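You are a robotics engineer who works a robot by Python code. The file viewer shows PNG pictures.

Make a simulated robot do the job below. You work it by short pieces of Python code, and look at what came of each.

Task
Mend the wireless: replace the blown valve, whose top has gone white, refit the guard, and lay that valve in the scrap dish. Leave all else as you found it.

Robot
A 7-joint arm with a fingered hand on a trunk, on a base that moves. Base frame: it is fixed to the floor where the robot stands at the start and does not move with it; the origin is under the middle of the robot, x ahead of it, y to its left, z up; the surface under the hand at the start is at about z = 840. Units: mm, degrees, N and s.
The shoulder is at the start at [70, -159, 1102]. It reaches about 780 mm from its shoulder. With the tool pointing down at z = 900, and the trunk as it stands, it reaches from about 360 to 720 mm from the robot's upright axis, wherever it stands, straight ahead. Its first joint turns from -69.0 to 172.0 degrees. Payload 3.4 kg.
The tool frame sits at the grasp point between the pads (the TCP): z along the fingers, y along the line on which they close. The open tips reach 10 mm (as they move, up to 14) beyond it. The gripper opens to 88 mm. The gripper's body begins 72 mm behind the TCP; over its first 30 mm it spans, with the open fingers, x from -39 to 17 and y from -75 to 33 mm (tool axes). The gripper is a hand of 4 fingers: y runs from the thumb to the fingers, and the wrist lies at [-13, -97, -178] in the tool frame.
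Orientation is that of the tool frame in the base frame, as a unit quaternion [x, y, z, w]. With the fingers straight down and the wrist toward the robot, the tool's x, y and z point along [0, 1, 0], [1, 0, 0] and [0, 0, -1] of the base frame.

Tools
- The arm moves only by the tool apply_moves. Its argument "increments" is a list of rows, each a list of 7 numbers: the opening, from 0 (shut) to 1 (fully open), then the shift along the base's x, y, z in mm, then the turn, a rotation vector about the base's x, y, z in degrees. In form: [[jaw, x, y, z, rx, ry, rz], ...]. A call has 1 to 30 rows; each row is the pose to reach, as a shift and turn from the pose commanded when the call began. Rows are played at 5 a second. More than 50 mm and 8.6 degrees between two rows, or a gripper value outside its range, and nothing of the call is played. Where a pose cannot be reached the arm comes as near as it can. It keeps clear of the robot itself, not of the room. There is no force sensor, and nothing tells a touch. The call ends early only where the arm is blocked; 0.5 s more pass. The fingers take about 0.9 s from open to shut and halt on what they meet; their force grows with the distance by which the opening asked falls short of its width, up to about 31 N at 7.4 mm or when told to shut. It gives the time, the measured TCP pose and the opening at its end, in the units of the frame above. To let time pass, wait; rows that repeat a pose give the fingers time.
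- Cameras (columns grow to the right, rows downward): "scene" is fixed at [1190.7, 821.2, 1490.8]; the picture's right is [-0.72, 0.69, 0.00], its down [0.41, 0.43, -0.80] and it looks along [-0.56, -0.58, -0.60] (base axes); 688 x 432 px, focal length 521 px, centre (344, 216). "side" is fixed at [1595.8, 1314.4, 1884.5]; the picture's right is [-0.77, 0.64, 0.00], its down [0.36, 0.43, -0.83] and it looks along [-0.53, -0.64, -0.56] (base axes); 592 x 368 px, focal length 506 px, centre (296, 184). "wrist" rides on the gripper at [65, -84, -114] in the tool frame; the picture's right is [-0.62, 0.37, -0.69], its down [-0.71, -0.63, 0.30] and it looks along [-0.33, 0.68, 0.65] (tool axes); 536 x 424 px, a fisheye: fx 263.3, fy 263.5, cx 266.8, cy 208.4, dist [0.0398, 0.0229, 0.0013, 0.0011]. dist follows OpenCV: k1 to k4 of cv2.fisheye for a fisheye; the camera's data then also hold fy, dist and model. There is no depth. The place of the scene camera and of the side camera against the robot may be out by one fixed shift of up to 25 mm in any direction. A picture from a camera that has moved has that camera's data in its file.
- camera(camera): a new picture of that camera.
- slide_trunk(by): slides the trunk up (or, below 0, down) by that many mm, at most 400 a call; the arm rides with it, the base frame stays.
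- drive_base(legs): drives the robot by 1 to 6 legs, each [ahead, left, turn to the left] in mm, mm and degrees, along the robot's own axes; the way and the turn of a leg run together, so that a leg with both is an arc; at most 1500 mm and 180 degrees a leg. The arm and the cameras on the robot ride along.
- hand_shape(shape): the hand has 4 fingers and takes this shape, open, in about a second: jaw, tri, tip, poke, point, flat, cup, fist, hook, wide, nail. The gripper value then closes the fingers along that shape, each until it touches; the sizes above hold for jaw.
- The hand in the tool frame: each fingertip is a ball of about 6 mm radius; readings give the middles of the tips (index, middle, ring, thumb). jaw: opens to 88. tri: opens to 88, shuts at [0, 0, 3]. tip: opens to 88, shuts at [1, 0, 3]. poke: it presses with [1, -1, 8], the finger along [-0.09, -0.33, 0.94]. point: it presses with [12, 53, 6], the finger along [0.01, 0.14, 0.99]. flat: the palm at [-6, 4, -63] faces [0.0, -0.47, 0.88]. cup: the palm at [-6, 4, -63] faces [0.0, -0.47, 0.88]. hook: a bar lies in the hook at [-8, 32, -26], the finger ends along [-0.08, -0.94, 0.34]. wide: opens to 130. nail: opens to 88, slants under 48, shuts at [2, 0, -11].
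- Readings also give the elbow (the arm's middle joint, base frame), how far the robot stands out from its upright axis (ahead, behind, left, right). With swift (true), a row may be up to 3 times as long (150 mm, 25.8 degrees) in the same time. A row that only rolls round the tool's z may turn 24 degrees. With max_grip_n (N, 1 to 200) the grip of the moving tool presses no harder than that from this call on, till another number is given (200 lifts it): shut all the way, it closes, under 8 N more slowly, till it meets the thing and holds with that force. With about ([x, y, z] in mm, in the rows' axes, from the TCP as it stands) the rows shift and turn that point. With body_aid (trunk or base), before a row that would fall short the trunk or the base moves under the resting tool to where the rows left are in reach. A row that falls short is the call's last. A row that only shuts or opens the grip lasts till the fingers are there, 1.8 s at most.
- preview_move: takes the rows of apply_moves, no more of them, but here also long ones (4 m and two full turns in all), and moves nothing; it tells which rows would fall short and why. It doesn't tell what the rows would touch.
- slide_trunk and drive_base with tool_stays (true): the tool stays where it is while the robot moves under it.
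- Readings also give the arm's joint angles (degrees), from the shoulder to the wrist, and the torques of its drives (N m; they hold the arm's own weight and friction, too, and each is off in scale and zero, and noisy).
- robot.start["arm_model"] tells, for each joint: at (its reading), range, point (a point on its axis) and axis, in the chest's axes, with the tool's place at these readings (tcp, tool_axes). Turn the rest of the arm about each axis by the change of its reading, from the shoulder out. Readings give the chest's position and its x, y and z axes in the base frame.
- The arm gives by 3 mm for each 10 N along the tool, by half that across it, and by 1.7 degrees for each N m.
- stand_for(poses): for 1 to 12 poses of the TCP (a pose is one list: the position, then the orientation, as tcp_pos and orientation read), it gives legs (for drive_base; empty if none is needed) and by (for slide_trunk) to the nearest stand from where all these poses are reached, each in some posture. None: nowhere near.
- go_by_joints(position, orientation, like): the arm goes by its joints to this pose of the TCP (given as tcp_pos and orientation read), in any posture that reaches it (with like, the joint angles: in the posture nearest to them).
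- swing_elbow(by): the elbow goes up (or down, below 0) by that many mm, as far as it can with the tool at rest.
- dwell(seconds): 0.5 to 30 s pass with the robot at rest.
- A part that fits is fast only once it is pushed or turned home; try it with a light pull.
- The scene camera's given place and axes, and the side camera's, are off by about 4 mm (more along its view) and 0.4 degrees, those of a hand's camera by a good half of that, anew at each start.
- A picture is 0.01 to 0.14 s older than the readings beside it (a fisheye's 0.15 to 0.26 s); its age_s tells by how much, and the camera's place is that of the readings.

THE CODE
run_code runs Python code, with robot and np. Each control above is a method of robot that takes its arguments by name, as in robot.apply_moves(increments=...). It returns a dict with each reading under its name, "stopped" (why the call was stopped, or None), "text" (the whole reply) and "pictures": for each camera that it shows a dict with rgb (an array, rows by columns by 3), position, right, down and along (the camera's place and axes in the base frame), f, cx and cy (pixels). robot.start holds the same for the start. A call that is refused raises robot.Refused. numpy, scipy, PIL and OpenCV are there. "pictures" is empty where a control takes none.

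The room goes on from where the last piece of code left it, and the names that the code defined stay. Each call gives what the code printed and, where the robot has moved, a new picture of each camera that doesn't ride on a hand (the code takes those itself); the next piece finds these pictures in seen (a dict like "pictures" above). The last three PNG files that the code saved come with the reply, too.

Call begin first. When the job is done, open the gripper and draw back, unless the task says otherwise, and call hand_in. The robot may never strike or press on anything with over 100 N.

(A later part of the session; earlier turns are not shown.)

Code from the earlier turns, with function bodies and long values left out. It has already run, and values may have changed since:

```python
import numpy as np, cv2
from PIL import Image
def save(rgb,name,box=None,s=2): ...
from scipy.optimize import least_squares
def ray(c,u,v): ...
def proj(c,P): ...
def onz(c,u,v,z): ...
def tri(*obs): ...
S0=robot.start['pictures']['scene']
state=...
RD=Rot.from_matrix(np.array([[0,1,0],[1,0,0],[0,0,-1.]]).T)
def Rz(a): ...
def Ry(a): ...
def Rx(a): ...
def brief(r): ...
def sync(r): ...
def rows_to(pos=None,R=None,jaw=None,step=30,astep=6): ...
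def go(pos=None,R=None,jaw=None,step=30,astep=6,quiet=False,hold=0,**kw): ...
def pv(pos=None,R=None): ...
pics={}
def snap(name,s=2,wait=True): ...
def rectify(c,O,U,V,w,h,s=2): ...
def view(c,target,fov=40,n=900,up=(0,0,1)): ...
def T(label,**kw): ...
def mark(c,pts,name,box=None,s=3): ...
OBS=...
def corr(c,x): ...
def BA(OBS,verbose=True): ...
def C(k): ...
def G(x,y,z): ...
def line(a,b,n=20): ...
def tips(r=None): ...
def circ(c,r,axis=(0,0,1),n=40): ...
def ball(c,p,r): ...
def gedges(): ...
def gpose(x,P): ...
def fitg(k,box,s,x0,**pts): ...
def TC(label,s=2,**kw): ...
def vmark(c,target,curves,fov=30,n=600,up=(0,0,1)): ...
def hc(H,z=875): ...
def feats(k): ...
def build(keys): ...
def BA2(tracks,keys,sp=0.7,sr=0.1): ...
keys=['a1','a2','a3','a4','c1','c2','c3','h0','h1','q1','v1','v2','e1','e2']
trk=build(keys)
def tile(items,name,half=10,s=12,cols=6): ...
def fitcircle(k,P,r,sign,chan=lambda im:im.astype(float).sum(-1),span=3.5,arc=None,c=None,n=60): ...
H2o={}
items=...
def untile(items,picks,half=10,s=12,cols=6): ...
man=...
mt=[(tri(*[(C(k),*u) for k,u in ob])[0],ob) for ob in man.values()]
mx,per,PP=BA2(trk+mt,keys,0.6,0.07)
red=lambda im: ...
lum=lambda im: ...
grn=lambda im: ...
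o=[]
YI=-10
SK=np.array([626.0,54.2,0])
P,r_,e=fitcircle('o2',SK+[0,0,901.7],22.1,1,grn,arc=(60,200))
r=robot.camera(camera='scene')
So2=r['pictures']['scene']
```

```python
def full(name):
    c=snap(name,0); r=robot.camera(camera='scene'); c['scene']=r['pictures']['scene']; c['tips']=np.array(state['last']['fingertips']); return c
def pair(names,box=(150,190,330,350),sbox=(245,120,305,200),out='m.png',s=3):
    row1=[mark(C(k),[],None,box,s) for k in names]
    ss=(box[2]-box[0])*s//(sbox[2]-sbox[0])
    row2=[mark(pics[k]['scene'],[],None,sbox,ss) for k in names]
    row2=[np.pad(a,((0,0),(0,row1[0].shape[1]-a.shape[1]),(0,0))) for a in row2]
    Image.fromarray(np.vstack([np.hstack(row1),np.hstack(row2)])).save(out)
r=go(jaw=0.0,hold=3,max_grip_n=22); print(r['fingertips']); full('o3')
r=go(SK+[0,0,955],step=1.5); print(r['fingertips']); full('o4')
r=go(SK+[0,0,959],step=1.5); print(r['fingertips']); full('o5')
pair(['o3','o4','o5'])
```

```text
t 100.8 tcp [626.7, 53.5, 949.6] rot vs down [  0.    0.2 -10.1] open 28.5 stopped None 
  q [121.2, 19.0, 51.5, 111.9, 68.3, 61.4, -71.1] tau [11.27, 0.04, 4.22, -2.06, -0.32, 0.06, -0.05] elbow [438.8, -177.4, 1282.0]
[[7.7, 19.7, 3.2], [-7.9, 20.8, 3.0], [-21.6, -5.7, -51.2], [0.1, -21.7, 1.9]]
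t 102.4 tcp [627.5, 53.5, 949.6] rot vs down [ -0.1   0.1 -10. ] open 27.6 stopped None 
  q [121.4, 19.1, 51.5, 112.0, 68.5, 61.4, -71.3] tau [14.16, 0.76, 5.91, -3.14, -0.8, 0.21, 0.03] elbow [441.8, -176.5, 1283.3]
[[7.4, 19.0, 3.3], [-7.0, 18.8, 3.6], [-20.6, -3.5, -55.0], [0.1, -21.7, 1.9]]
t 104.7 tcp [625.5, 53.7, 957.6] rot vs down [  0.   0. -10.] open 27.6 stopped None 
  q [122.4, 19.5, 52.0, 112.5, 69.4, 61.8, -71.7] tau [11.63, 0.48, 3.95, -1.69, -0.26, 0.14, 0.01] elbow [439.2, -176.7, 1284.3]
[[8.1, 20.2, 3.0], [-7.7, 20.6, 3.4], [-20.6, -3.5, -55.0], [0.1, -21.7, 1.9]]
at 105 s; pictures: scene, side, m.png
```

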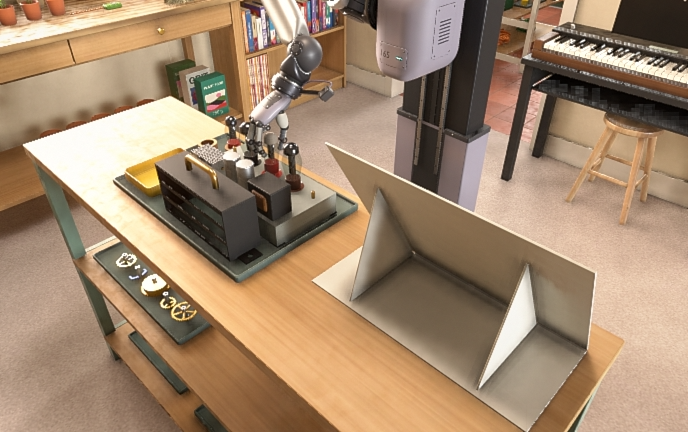

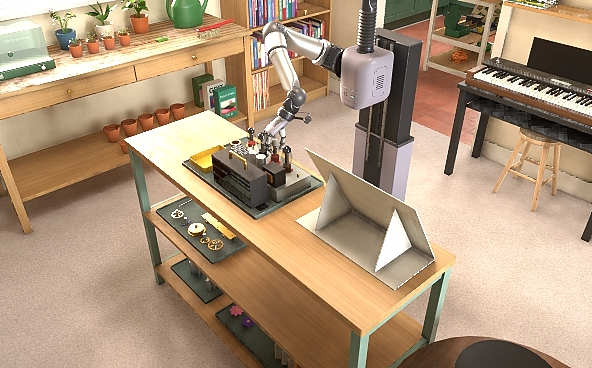

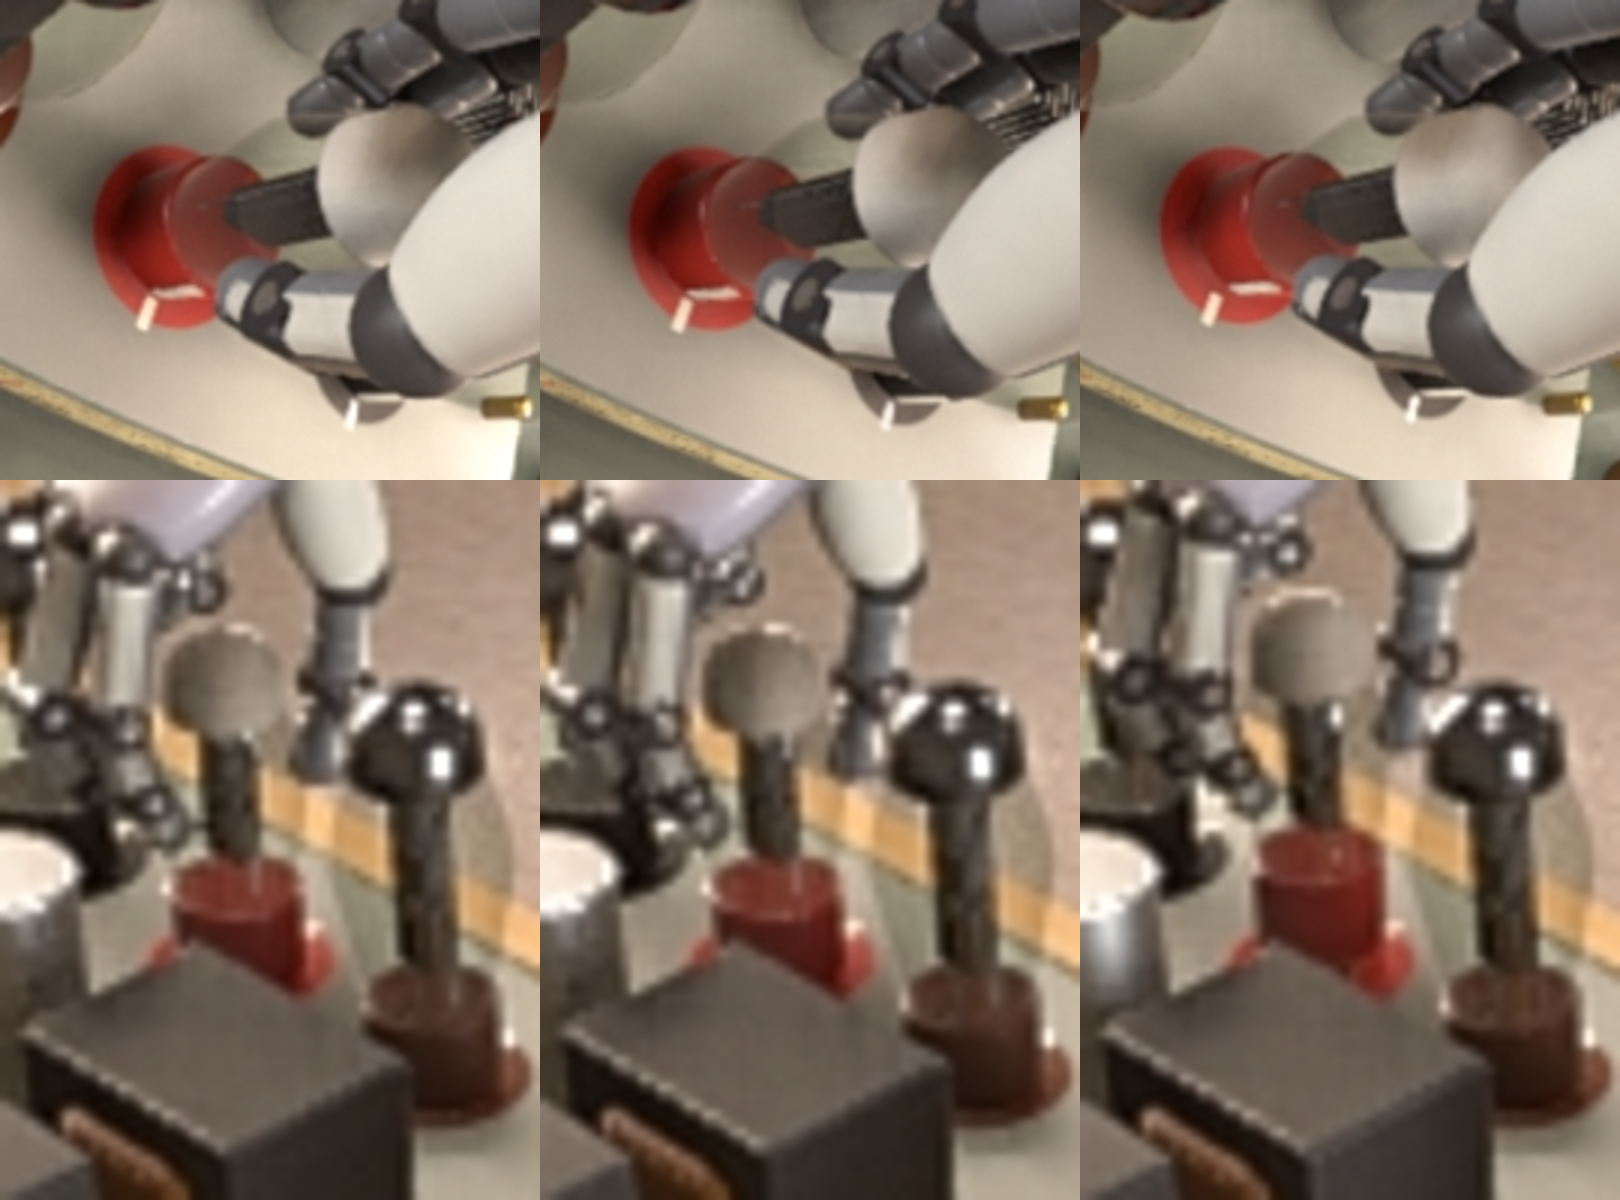

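```python
for z,n in [(965,'o6'),(972,'o7'),(990,'o8')]:
    r=go(SK+[0,0,z],step=3); full(n)
pair(['o6','o7','o8'],sbox=(245,105,305,185))
```

```text
t 106.0 tcp [624.6, 54.4, 963.1] rot vs down [ -0.2   0.  -10. ] open 27.6 stopped None 
  q [123.1, 19.7, 52.3, 112.5, 70.4, 62.0, -72.6] tau [11.71, 0.62, 4.34, -2.5, -0.23, 0.18, -0.09] elbow [440.5, -176.0, 1292.5]
t 107.4 tcp [626.2, 53.9, 970.7] rot vs down [  0.    0.2 -10. ] open 28.1 stopped None 
  q [123.0, 20.5, 53.7, 112.2, 71.2, 63.0, -74.1] tau [11.67, 0.58, 4.25, -2.51, -0.23, 0.16, -0.09] elbow [434.4, -182.4, 1287.3]
t 109.5 tcp [625.4, 53.1, 988.4] rot vs down [  0.   0. -10.] open 27.9 stopped None 
  q [125.2, 21.4, 54.8, 112.5, 73.8, 63.8, -76.2] tau [11.6, 0.53, 4.47, -2.45, -0.23, 0.17, -0.08] elbow [430.6, -184.3, 1293.1]
at 110 s; pictures: scene, side, m.png
```

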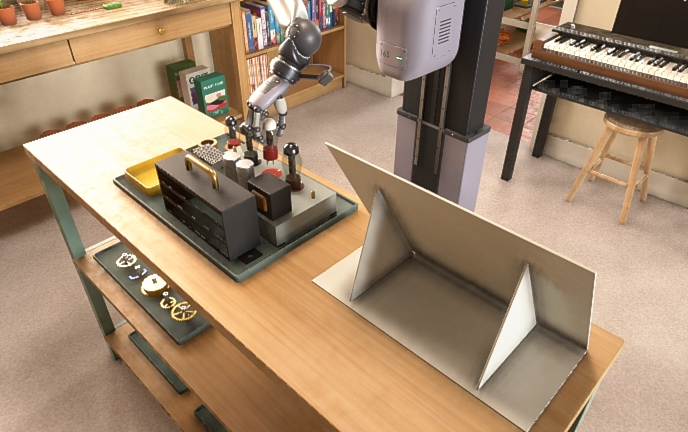

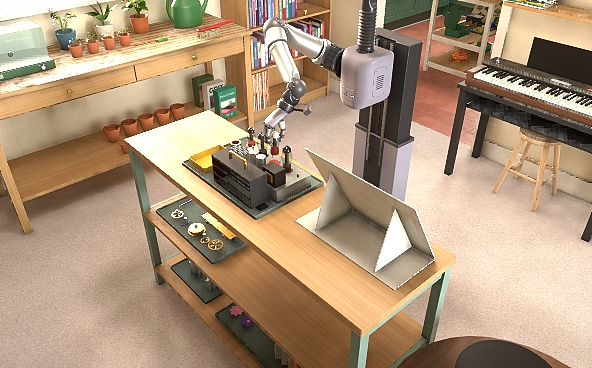

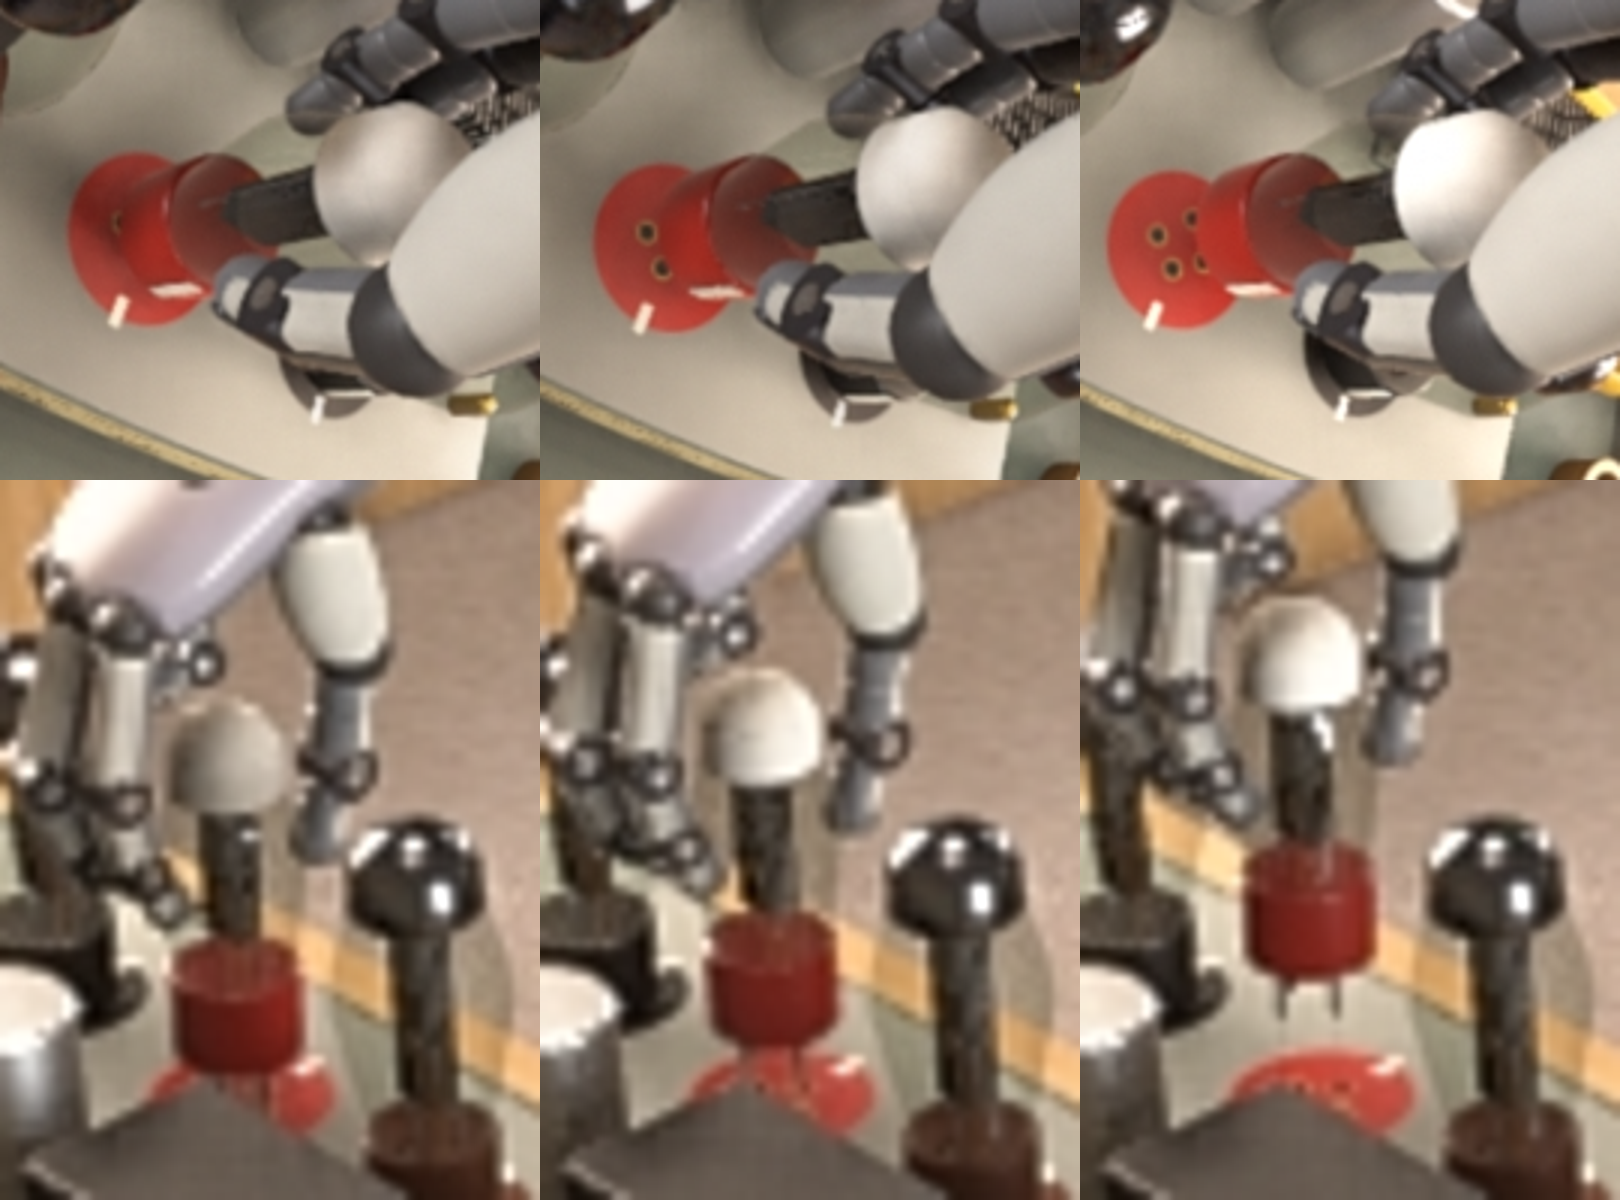

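```python
def intool(k,P):
    c=pics[k]; M=np.stack([c['right'],c['down'],c['along']],1)
    return (np.array(P)-C(k)['position'])
for k in ['o3','o4','o5','o6','o7','o8']:
    P,r_,e=fitcircle(k,SK+[0,0,901.7],22.1,1,grn,arc=(50,170)); print(k,P,round(r_,2),round(e,2),pics[k]['tcp'],'rel cam',P-C(k)['position'])
go(SK+[0,0,1085],step=15,quiet=True)
H2=np.array([627,-209.2,0])
go(H2+[0,0,1085],step=20,quiet=True)
go(H2+[0,0,960],step=15,hold=1); full('k1')
P,r_,e=fitcircle('k1',H2+[0,0,870.4],23.2,-1,lambda im:im[...,0].astype(float),arc=(-30,150)); print(P,r_,e)
mark(C('k1'),[circ(H2+[0,0,870.4],16.3),circ(H2+[0,0,870.4],23.2)],'m.png',(130,190,330,350),5);
```

```text
o3 [627.1  53.9 901.7] 22.06 0.05 [626.7  53.5 949.6] rel cam [  71.7  -78.4 -161.4]
o4 [625.6  54.5 901.7] 22.26 0.02 [627.5  53.5 949.6] rel cam [  71.2  -78.4 -163. ]
o5 [625.8  54.5 901.7] 22.2 0.02 [625.5  53.7 957.6] rel cam [  72.7  -77.9 -168.6]
o6 [626.4  54.8 901.7] 22.24 0.05 [624.6  54.4 963.1] rel cam [  73.2  -78.5 -176.8]
o7 [625.1  54.3 901.7] 22.19 0.03 [626.2  53.9 970.7] rel cam [  71.6  -78.6 -184. ]
o8 [626.3  55.4 901.7] 22.05 0.08 [625.4  53.1 988.4] rel cam [  72.6  -77.4 -200.8]
t 118.4 tcp [626.5, -209.1, 957.8] rot vs down [ -0.2   0.  -10. ] open 27.7 stopped None 
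  q [131.2, 71.3, 39.7, 118.3, 61.2, 54.8, -114.4] tau [7.32, -4.69, 5.15, -0.78, -0.3, -0.24, 0.0] elbow [296.5, -365.7, 1209.6]
[ 625.8 -210.1  870.4] 23.12907673378726 0.09323892073105533
at 119 s; pictures: scene, side, m.png
```

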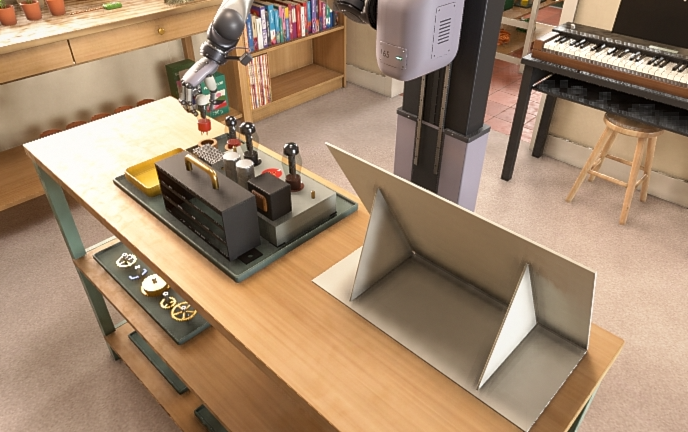

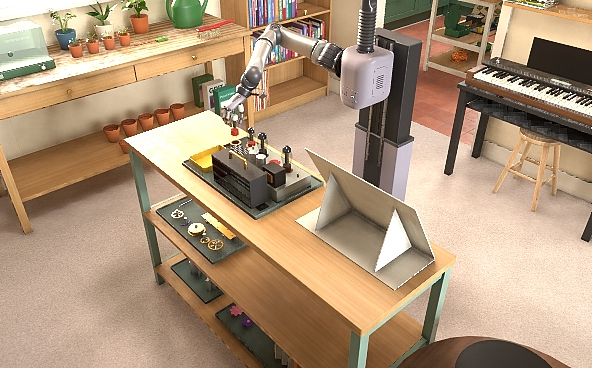

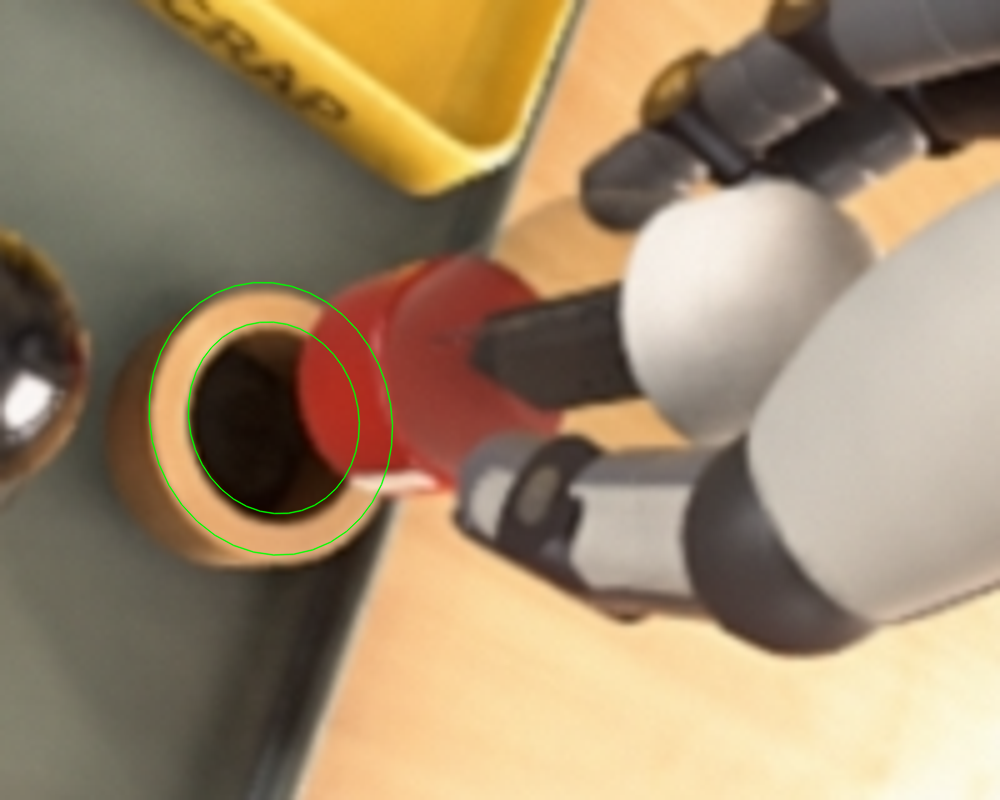

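```python
def meas_holder(k,H):
    c=C(k); zb=c['position'][2]-162.2
    P,r_,e=fitcircle(k,[c['position'][0]+72,c['position'][1]-78.4,zb],15,1,grn,arc=(70,170),span=2.5)
    Q,rq,eq=fitcircle(k,H+[0,0,870.4],16.3,1,lambda im:im[...,0].astype(float),arc=(45,200),span=2.5)
    Q2,rq2,eq2=fitcircle(k,H+[0,0,870.4],23.2,-1,lambda im:im[...,0].astype(float),arc=(0,220),span=2.5)
    print(k,'valve',P,round(r_,2),round(e,2),'rel',P-c['position'],'| bore',Q,round(rq,2),round(eq,2),'outer',Q2,round(rq2,2),round(eq2,2))
    return mark(c,[circ(P,r_),circ(Q,rq)],None,(150,210,290,330),5)
a=meas_holder('k1',H2)
go(H2+[-0.5,-0.5,938],step=8,hold=1); full('k2')
b=meas_holder('k2',H2)
Image.fromarray(np.hstack([a,b])).save('m.png')
save(pics['k2']['scene']['rgb'],'s.png',(175,100,245,170),12)
```

```text
k1 valve [ 622.8 -205.8  909.7] 13.64 0.11 rel [  69.4  -76.2 -162.2] | bore [ 625.8 -210.1  870.4] 16.51 0.09 outer [ 625.8 -210.1  870.4] 23.13 0.1
t 119.9 tcp [627.5, -208.8, 936.1] rot vs down [  0.    0.  -10.1] open 27.7 stopped None 
  q [128.3, 70.5, 38.4, 117.6, 57.6, 51.9, -111.4] tau [7.69, -5.26, 5.11, -0.85, -0.32, -0.19, -0.02] elbow [301.1, -362.3, 1208.3]
k2 valve [ 627.9 -207.7  887.6] 17.46 0.2 rel [  72.4  -78.5 -162.2] | bore [ 627.3 -208.7  870.4] 16.59 0.01 outer [ 627.2 -208.5  870.4] 23.02 0.1
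at 120 s; pictures: scene, side, m.png, s.png
```

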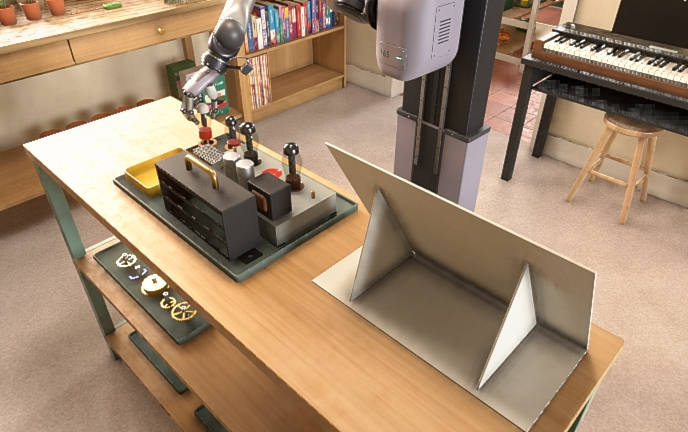

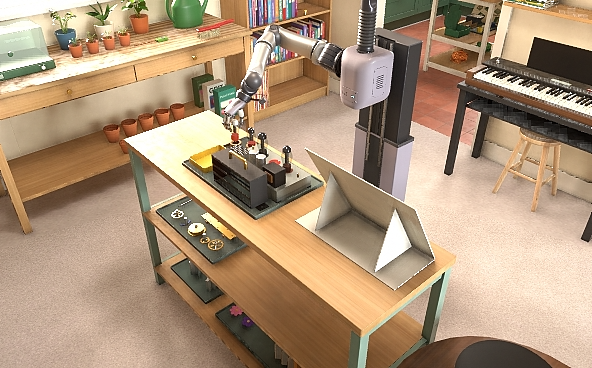

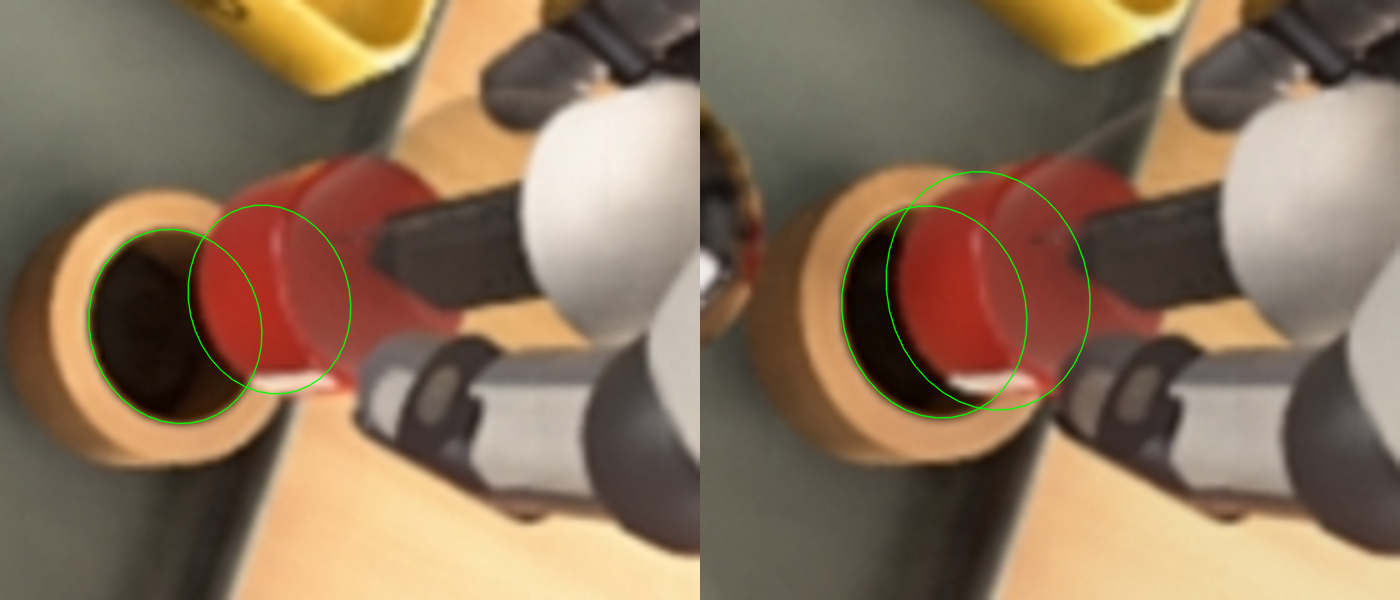

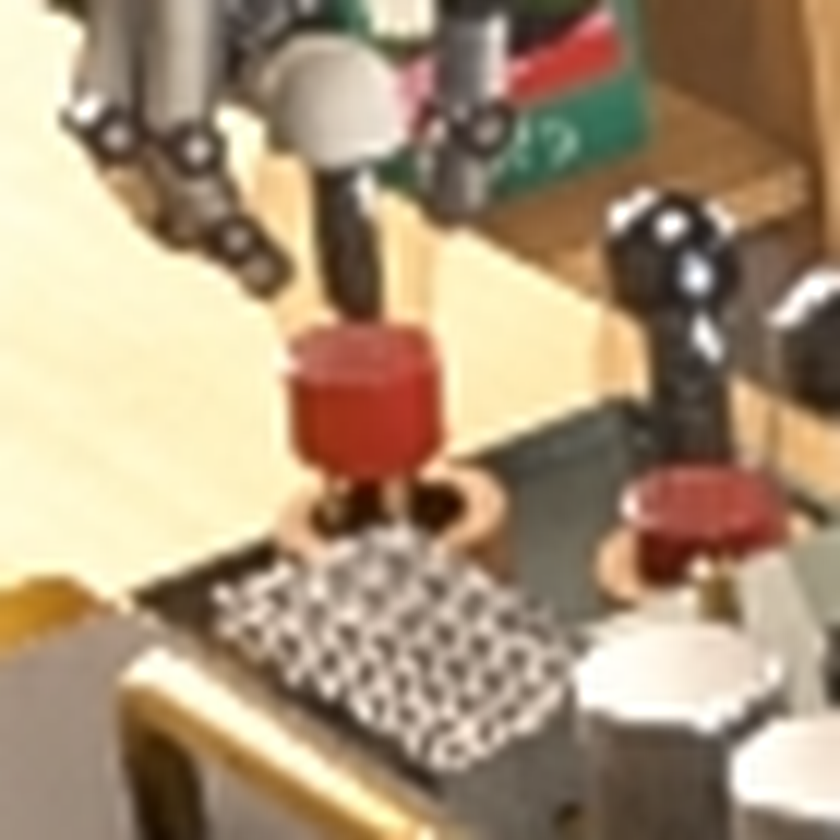

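```python
KP=dict(zip(man,PP[-len(mt):]))
sp={'gFL':(100+879/4,80+235/4),'gBL':(100+771/4,80+285/4),'gBR':(100+476/4,80+137/4),'cap1':(100+580/4,80+335/4),'cap2':(100+527/4,80+304/4),'trBL':(100+683/4,80+457/4),'trBR':(100+591/4,80+405/4),'chFL':(100+943/4,80+450/4),'chBR':(100+348/4,80+355/4),'matBL':(100+552/4,80+797/4)}
def f(x):
    c=corr(S0,x); return np.r_[np.concatenate([(proj(c,KP[n])-(np.array(v)-0.5+0.125))/0.4 for n,v in sp.items()]),x[:3]/15,x[3:]/0.4]
s=least_squares(f,np.zeros(6),loss='soft_l1'); SXc=s.x; print(s.x,s.fun)
def CS(k): return corr(pics[k]['scene'],SXc)
c=C('k2'); Vb=c['position']+np.array([72.2,-78.3,-162.2]); print(Vb)
cv=[circ(Vb,15.3),circ(Vb+[0,0,20],15.3),circ([627.3,-208.7,870.4],23.1),circ([627.3,-208.7,870.4],16.5)]
a=mark(CS('k2'),cv,None,(185,105,245,160),13)
c8=C('o8'); Vb8=c8['position']+np.array([72.2,-78.3,-162.2])
b=mark(CS('o8'),[circ(Vb8,15.3),circ(Vb8+[0,0,20],15.3),circ(SK+[0,0,901.7],22.1)],None,(240,130,300,185),13)
Image.fromarray(np.hstack([a,b])).save('m.png')
Image.fromarray(np.hstack([mark(c,cv,None,(150,210,290,330),5),mark(c8,[circ(Vb8,15.3),circ(Vb8+[0,0,20],15.3)],None,(150,210,290,330),5)])).save('m2.png')
```

```text
[23.4  7.3 -5.4  0.1  0.4  0.4] [-0.2 -2.3 -1.3  0.6  0.7 -1.6  0.3  0.4 -0.1  2.1 -0.   1.   0.9  0.1  1.5  0.2 -1.2 -0.1 -0.4 -4.1  1.6  0.5 -0.4  0.2  1.   1. ]
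[ 627.8 -207.5  887.6]
at 120 s; pictures: m.png, m2.png
```

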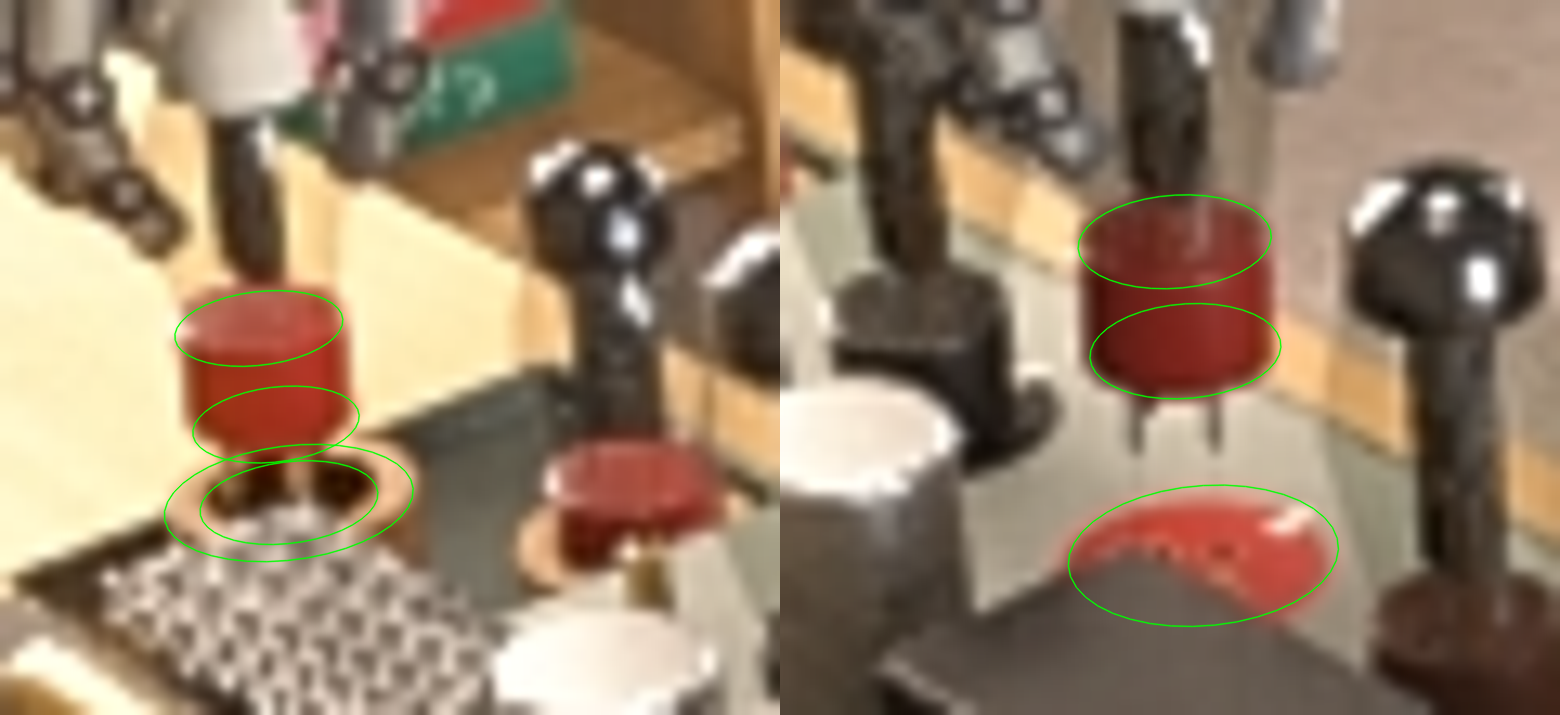

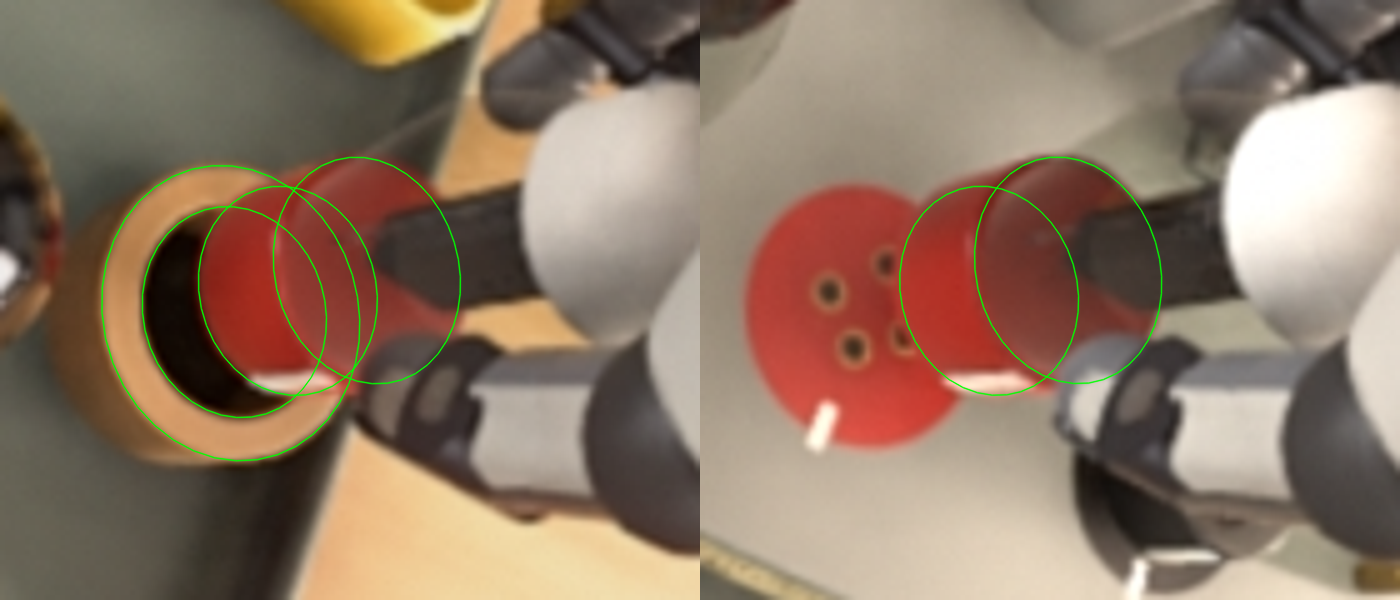

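```python
p=state['pos']+[-1.1,-0.6,0]
for dz,n in [(-12,None),(-16,None),(-19,'k3'),(-22,'k4'),(-24,'k5')]:
    r=go(p+[0,0,dz],step=4,hold=1)
    if n: full(n)
    if r['joint torques'][0]<5.8: print('contact'); break
pair([k for k in ['k3','k4','k5'] if k in pics],sbox=(180,105,240,165))
```

```text
t 121.8 tcp [624.9, -209.8, 924.8] rot vs down [  0.    0.  -10.1] open 28.1 stopped None 
  q [126.9, 70.4, 37.8, 117.5, 55.6, 50.8, -109.9] tau [7.58, -5.16, 5.24, -0.92, -0.28, -0.23, 0.01] elbow [298.4, -362.5, 1203.8]
t 122.5 tcp [625.5, -211.7, 922.6] rot vs down [  0.   0. -10.] open 28.1 stopped None 
  q [126.4, 70.2, 37.6, 117.2, 55.1, 50.2, -109.6] tau [7.73, -5.11, 5.13, -0.85, -0.3, -0.19, 0.01] elbow [303.9, -358.6, 1202.7]
t 123.4 tcp [627.8, -209.7, 919.2] rot vs down [  0.   0. -10.] open 28.2 stopped None 
  q [125.9, 69.8, 37.6, 117.0, 54.6, 49.9, -108.9] tau [6.37, -4.55, 4.01, -0.8, -0.17, 0.09, -0.06] elbow [303.1, -360.7, 1205.4]
t 124.6 tcp [624.9, -208.2, 918.1] rot vs down [-0.1 -0.2 -9.8] open 26.1 stopped None 
  q [125.7, 69.8, 37.5, 117.3, 53.9, 49.8, -108.3] tau [5.63, -3.83, 2.65, -0.71, 0.12, 0.44, -0.14] elbow [306.3, -362.2, 1205.1]
contact
at 125 s; pictures: scene, side, m.png
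```

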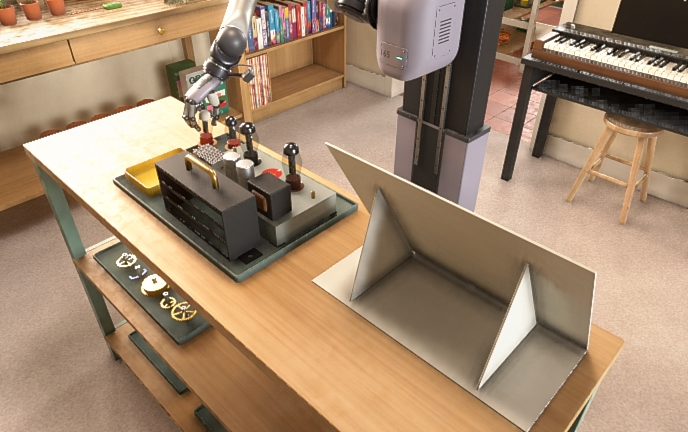

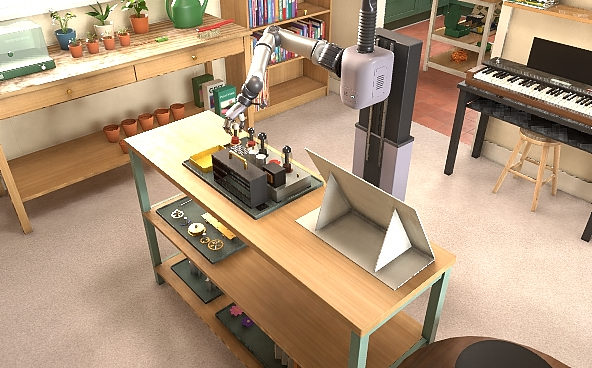

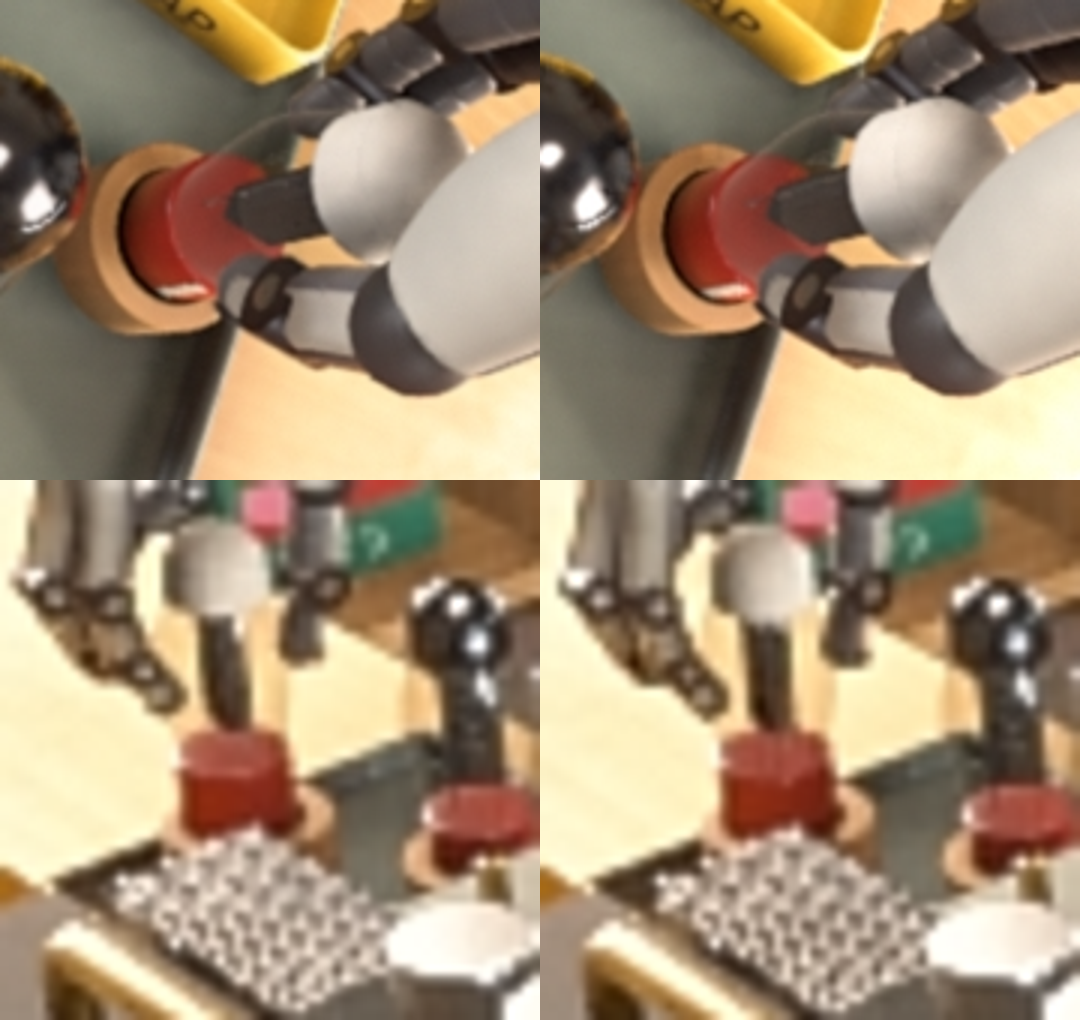

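```python
go(p+[0,0,-14],step=4,quiet=True)
p=p+[-1.3,1.3,0]
go(p+[0,0,-14],quiet=True,hold=1)
done=[]
for dz,n in [(-17,None),(-20,'k3'),(-22,'k4'),(-24,'k5')]:
    r=go(p+[0,0,dz],step=4,hold=1)
    if n: full(n); done.append(n)
    if r['joint torques'][2]<4.1: print('contact'); break
pair(done,sbox=(180,105,240,165))
```

```text
t 127.5 tcp [625.9, -208.4, 920.2] rot vs down [  0.   -0.2 -10. ] open 28.0 stopped None 
  q [126.2, 69.6, 37.4, 117.5, 54.6, 50.2, -108.5] tau [7.78, -5.07, 5.28, -1.05, -0.3, -0.23, 0.01] elbow [303.5, -359.5, 1207.5]
t 128.1 tcp [625.3, -208.4, 917.7] rot vs down [  0.   -0.2 -10. ] open 28.0 stopped None 
  q [125.8, 69.5, 37.3, 117.4, 54.1, 49.9, -108.0] tau [7.68, -5.1, 4.95, -0.85, -0.29, -0.21, 0.02] elbow [304.2, -361.3, 1202.9]
t 129.4 tcp [623.6, -208.7, 914.7] rot vs down [  0.   -0.2 -10. ] open 28.0 stopped None 
  q [125.5, 69.6, 37.1, 117.4, 53.6, 49.7, -107.7] tau [7.72, -4.29, 4.9, -0.57, -0.28, -0.19, -0.01] elbow [304.1, -365.4, 1200.7]
t 130.7 tcp [623.9, -208.3, 912.7] rot vs down [  0.   -0.2 -10. ] open 27.9 stopped None 
  q [125.2, 69.6, 37.0, 117.3, 53.2, 49.4, -107.5] tau [8.03, -5.11, 4.92, -0.65, -0.12, -0.07, -0.06] elbow [304.1, -365.4, 1200.7]
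at 131 s; pictures: scene, side, m.png
```

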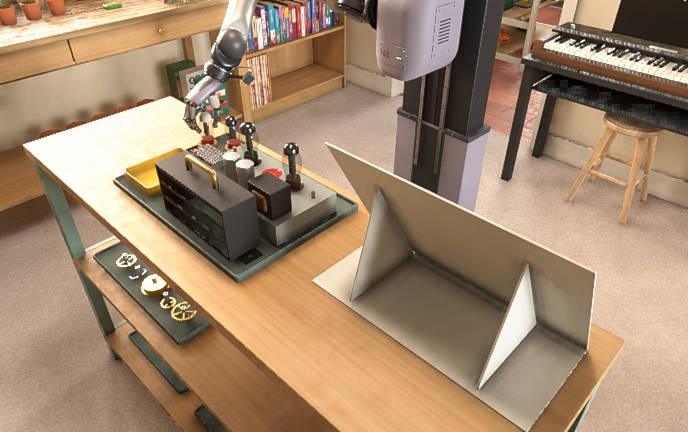

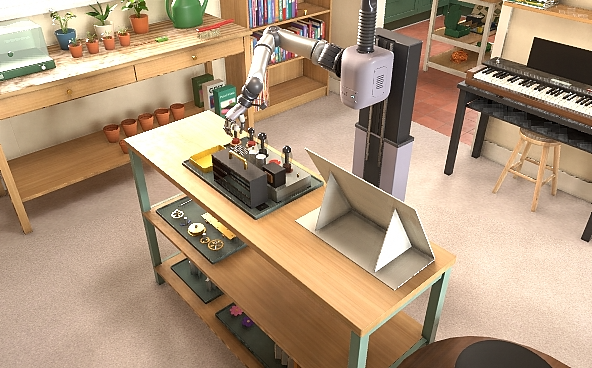

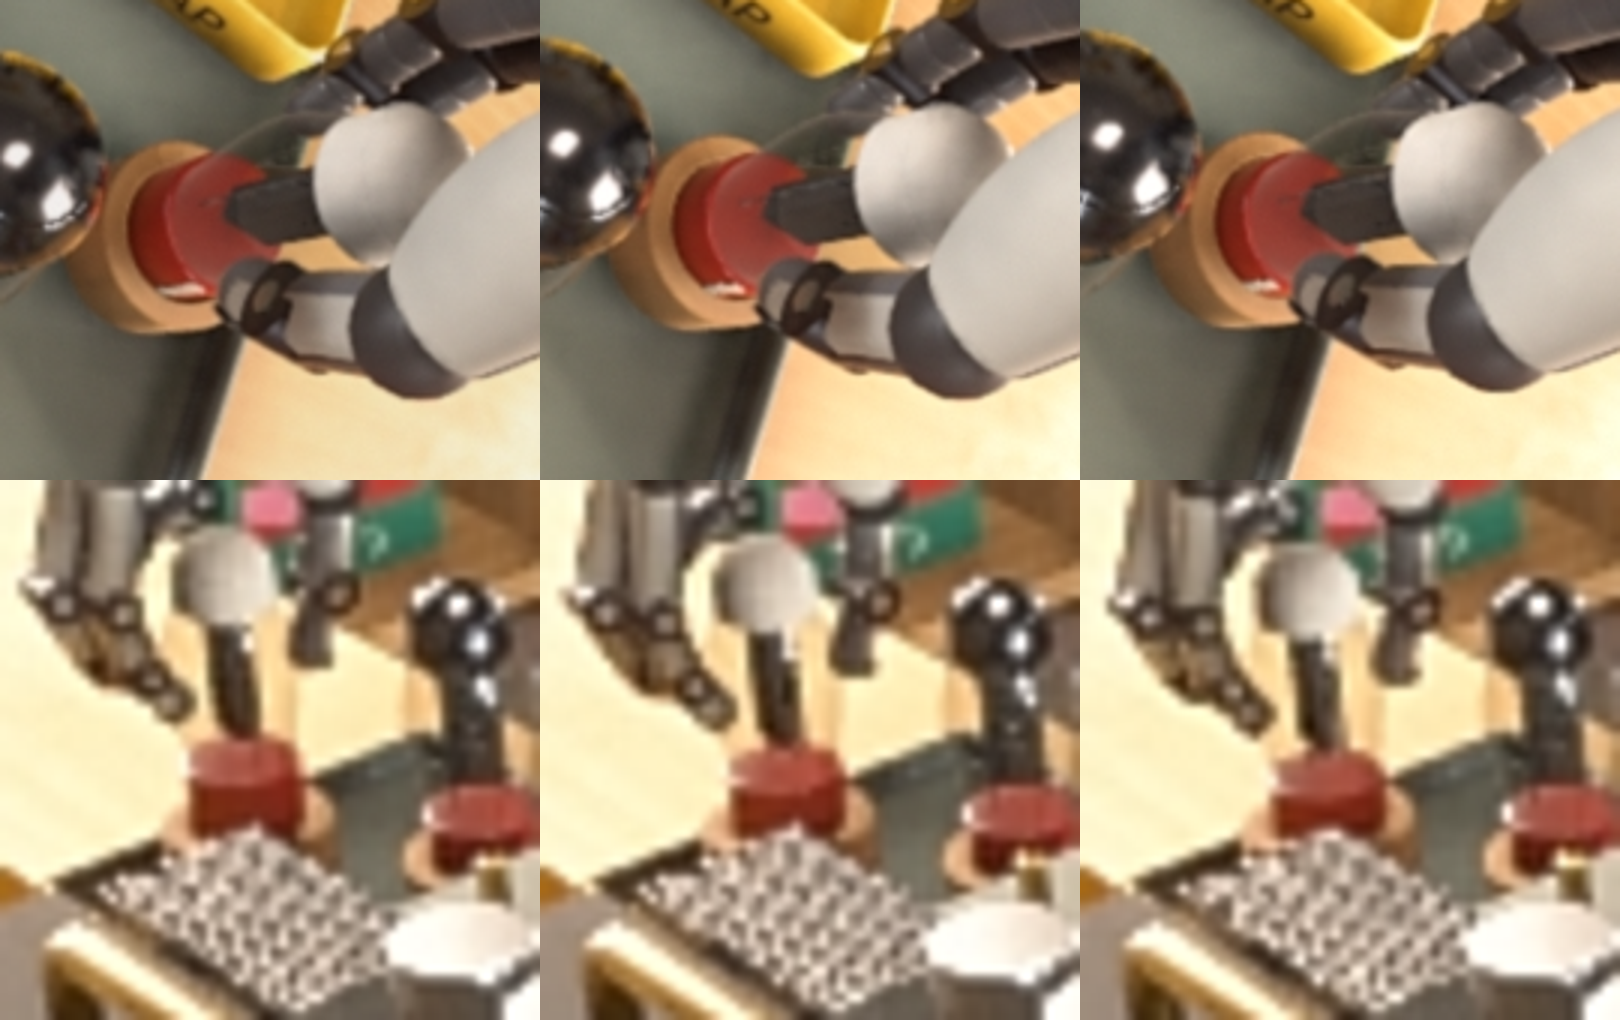

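```python
r=go(p+[0,0,-25.5],hold=1)
P_old=state['pos'].copy(); print(P_old)
go(jaw=0.45,quiet=True); go(jaw=0.62,quiet=True)
go(p+[0,0,70],step=12,quiet=True); full('k6')
H1=np.array([589.3,-146.8,0])
pv(H1+[0,0,1010],Rz(34)*RD)
go([600,-235,1000],Rz(0)*RD,quiet=True)
go([560,-260,930],Rz(10)*RD,hold=1); snap('s1')
save(view(C('s1'),H1+[10,-20,900],50)['rgb'],'v.png',s=1)
```

```text
t 132.2 tcp [624.6, -207.8, 912.3] rot vs down [  0.   -0.2 -10. ] open 27.9 stopped None 
  q [125.1, 69.5, 37.0, 117.3, 53.0, 49.3, -107.3] tau [7.01, -4.12, 3.88, -0.26, 0.04, -0.01, -0.07] elbow [304.1, -365.4, 1200.7]
[ 624.1 -209.   912.5]
every row is in reach
fingertips at the last pose, as now bent (base frame): [[612.0, -122.0, 1006.0], [620.0, -134.0, 1006.0], [596.0, -168.0, 1056.0], [561.0, -166.0, 1007.0]]
t 139.3 tcp [557.1, -260.1, 928.1] rot vs down [ 0.2 -0.2 10.1] open 53.3 stopped None 
  q [136.6, 102.3, 38.6, 122.4, 69.5, 54.3, -162.9] tau [3.7, -6.34, 5.02, 0.57, 0.06, -0.4, -0.09] elbow [186.9, -381.5, 1112.8]
at 140 s; pictures: scene, side, s1.png, v.png
```

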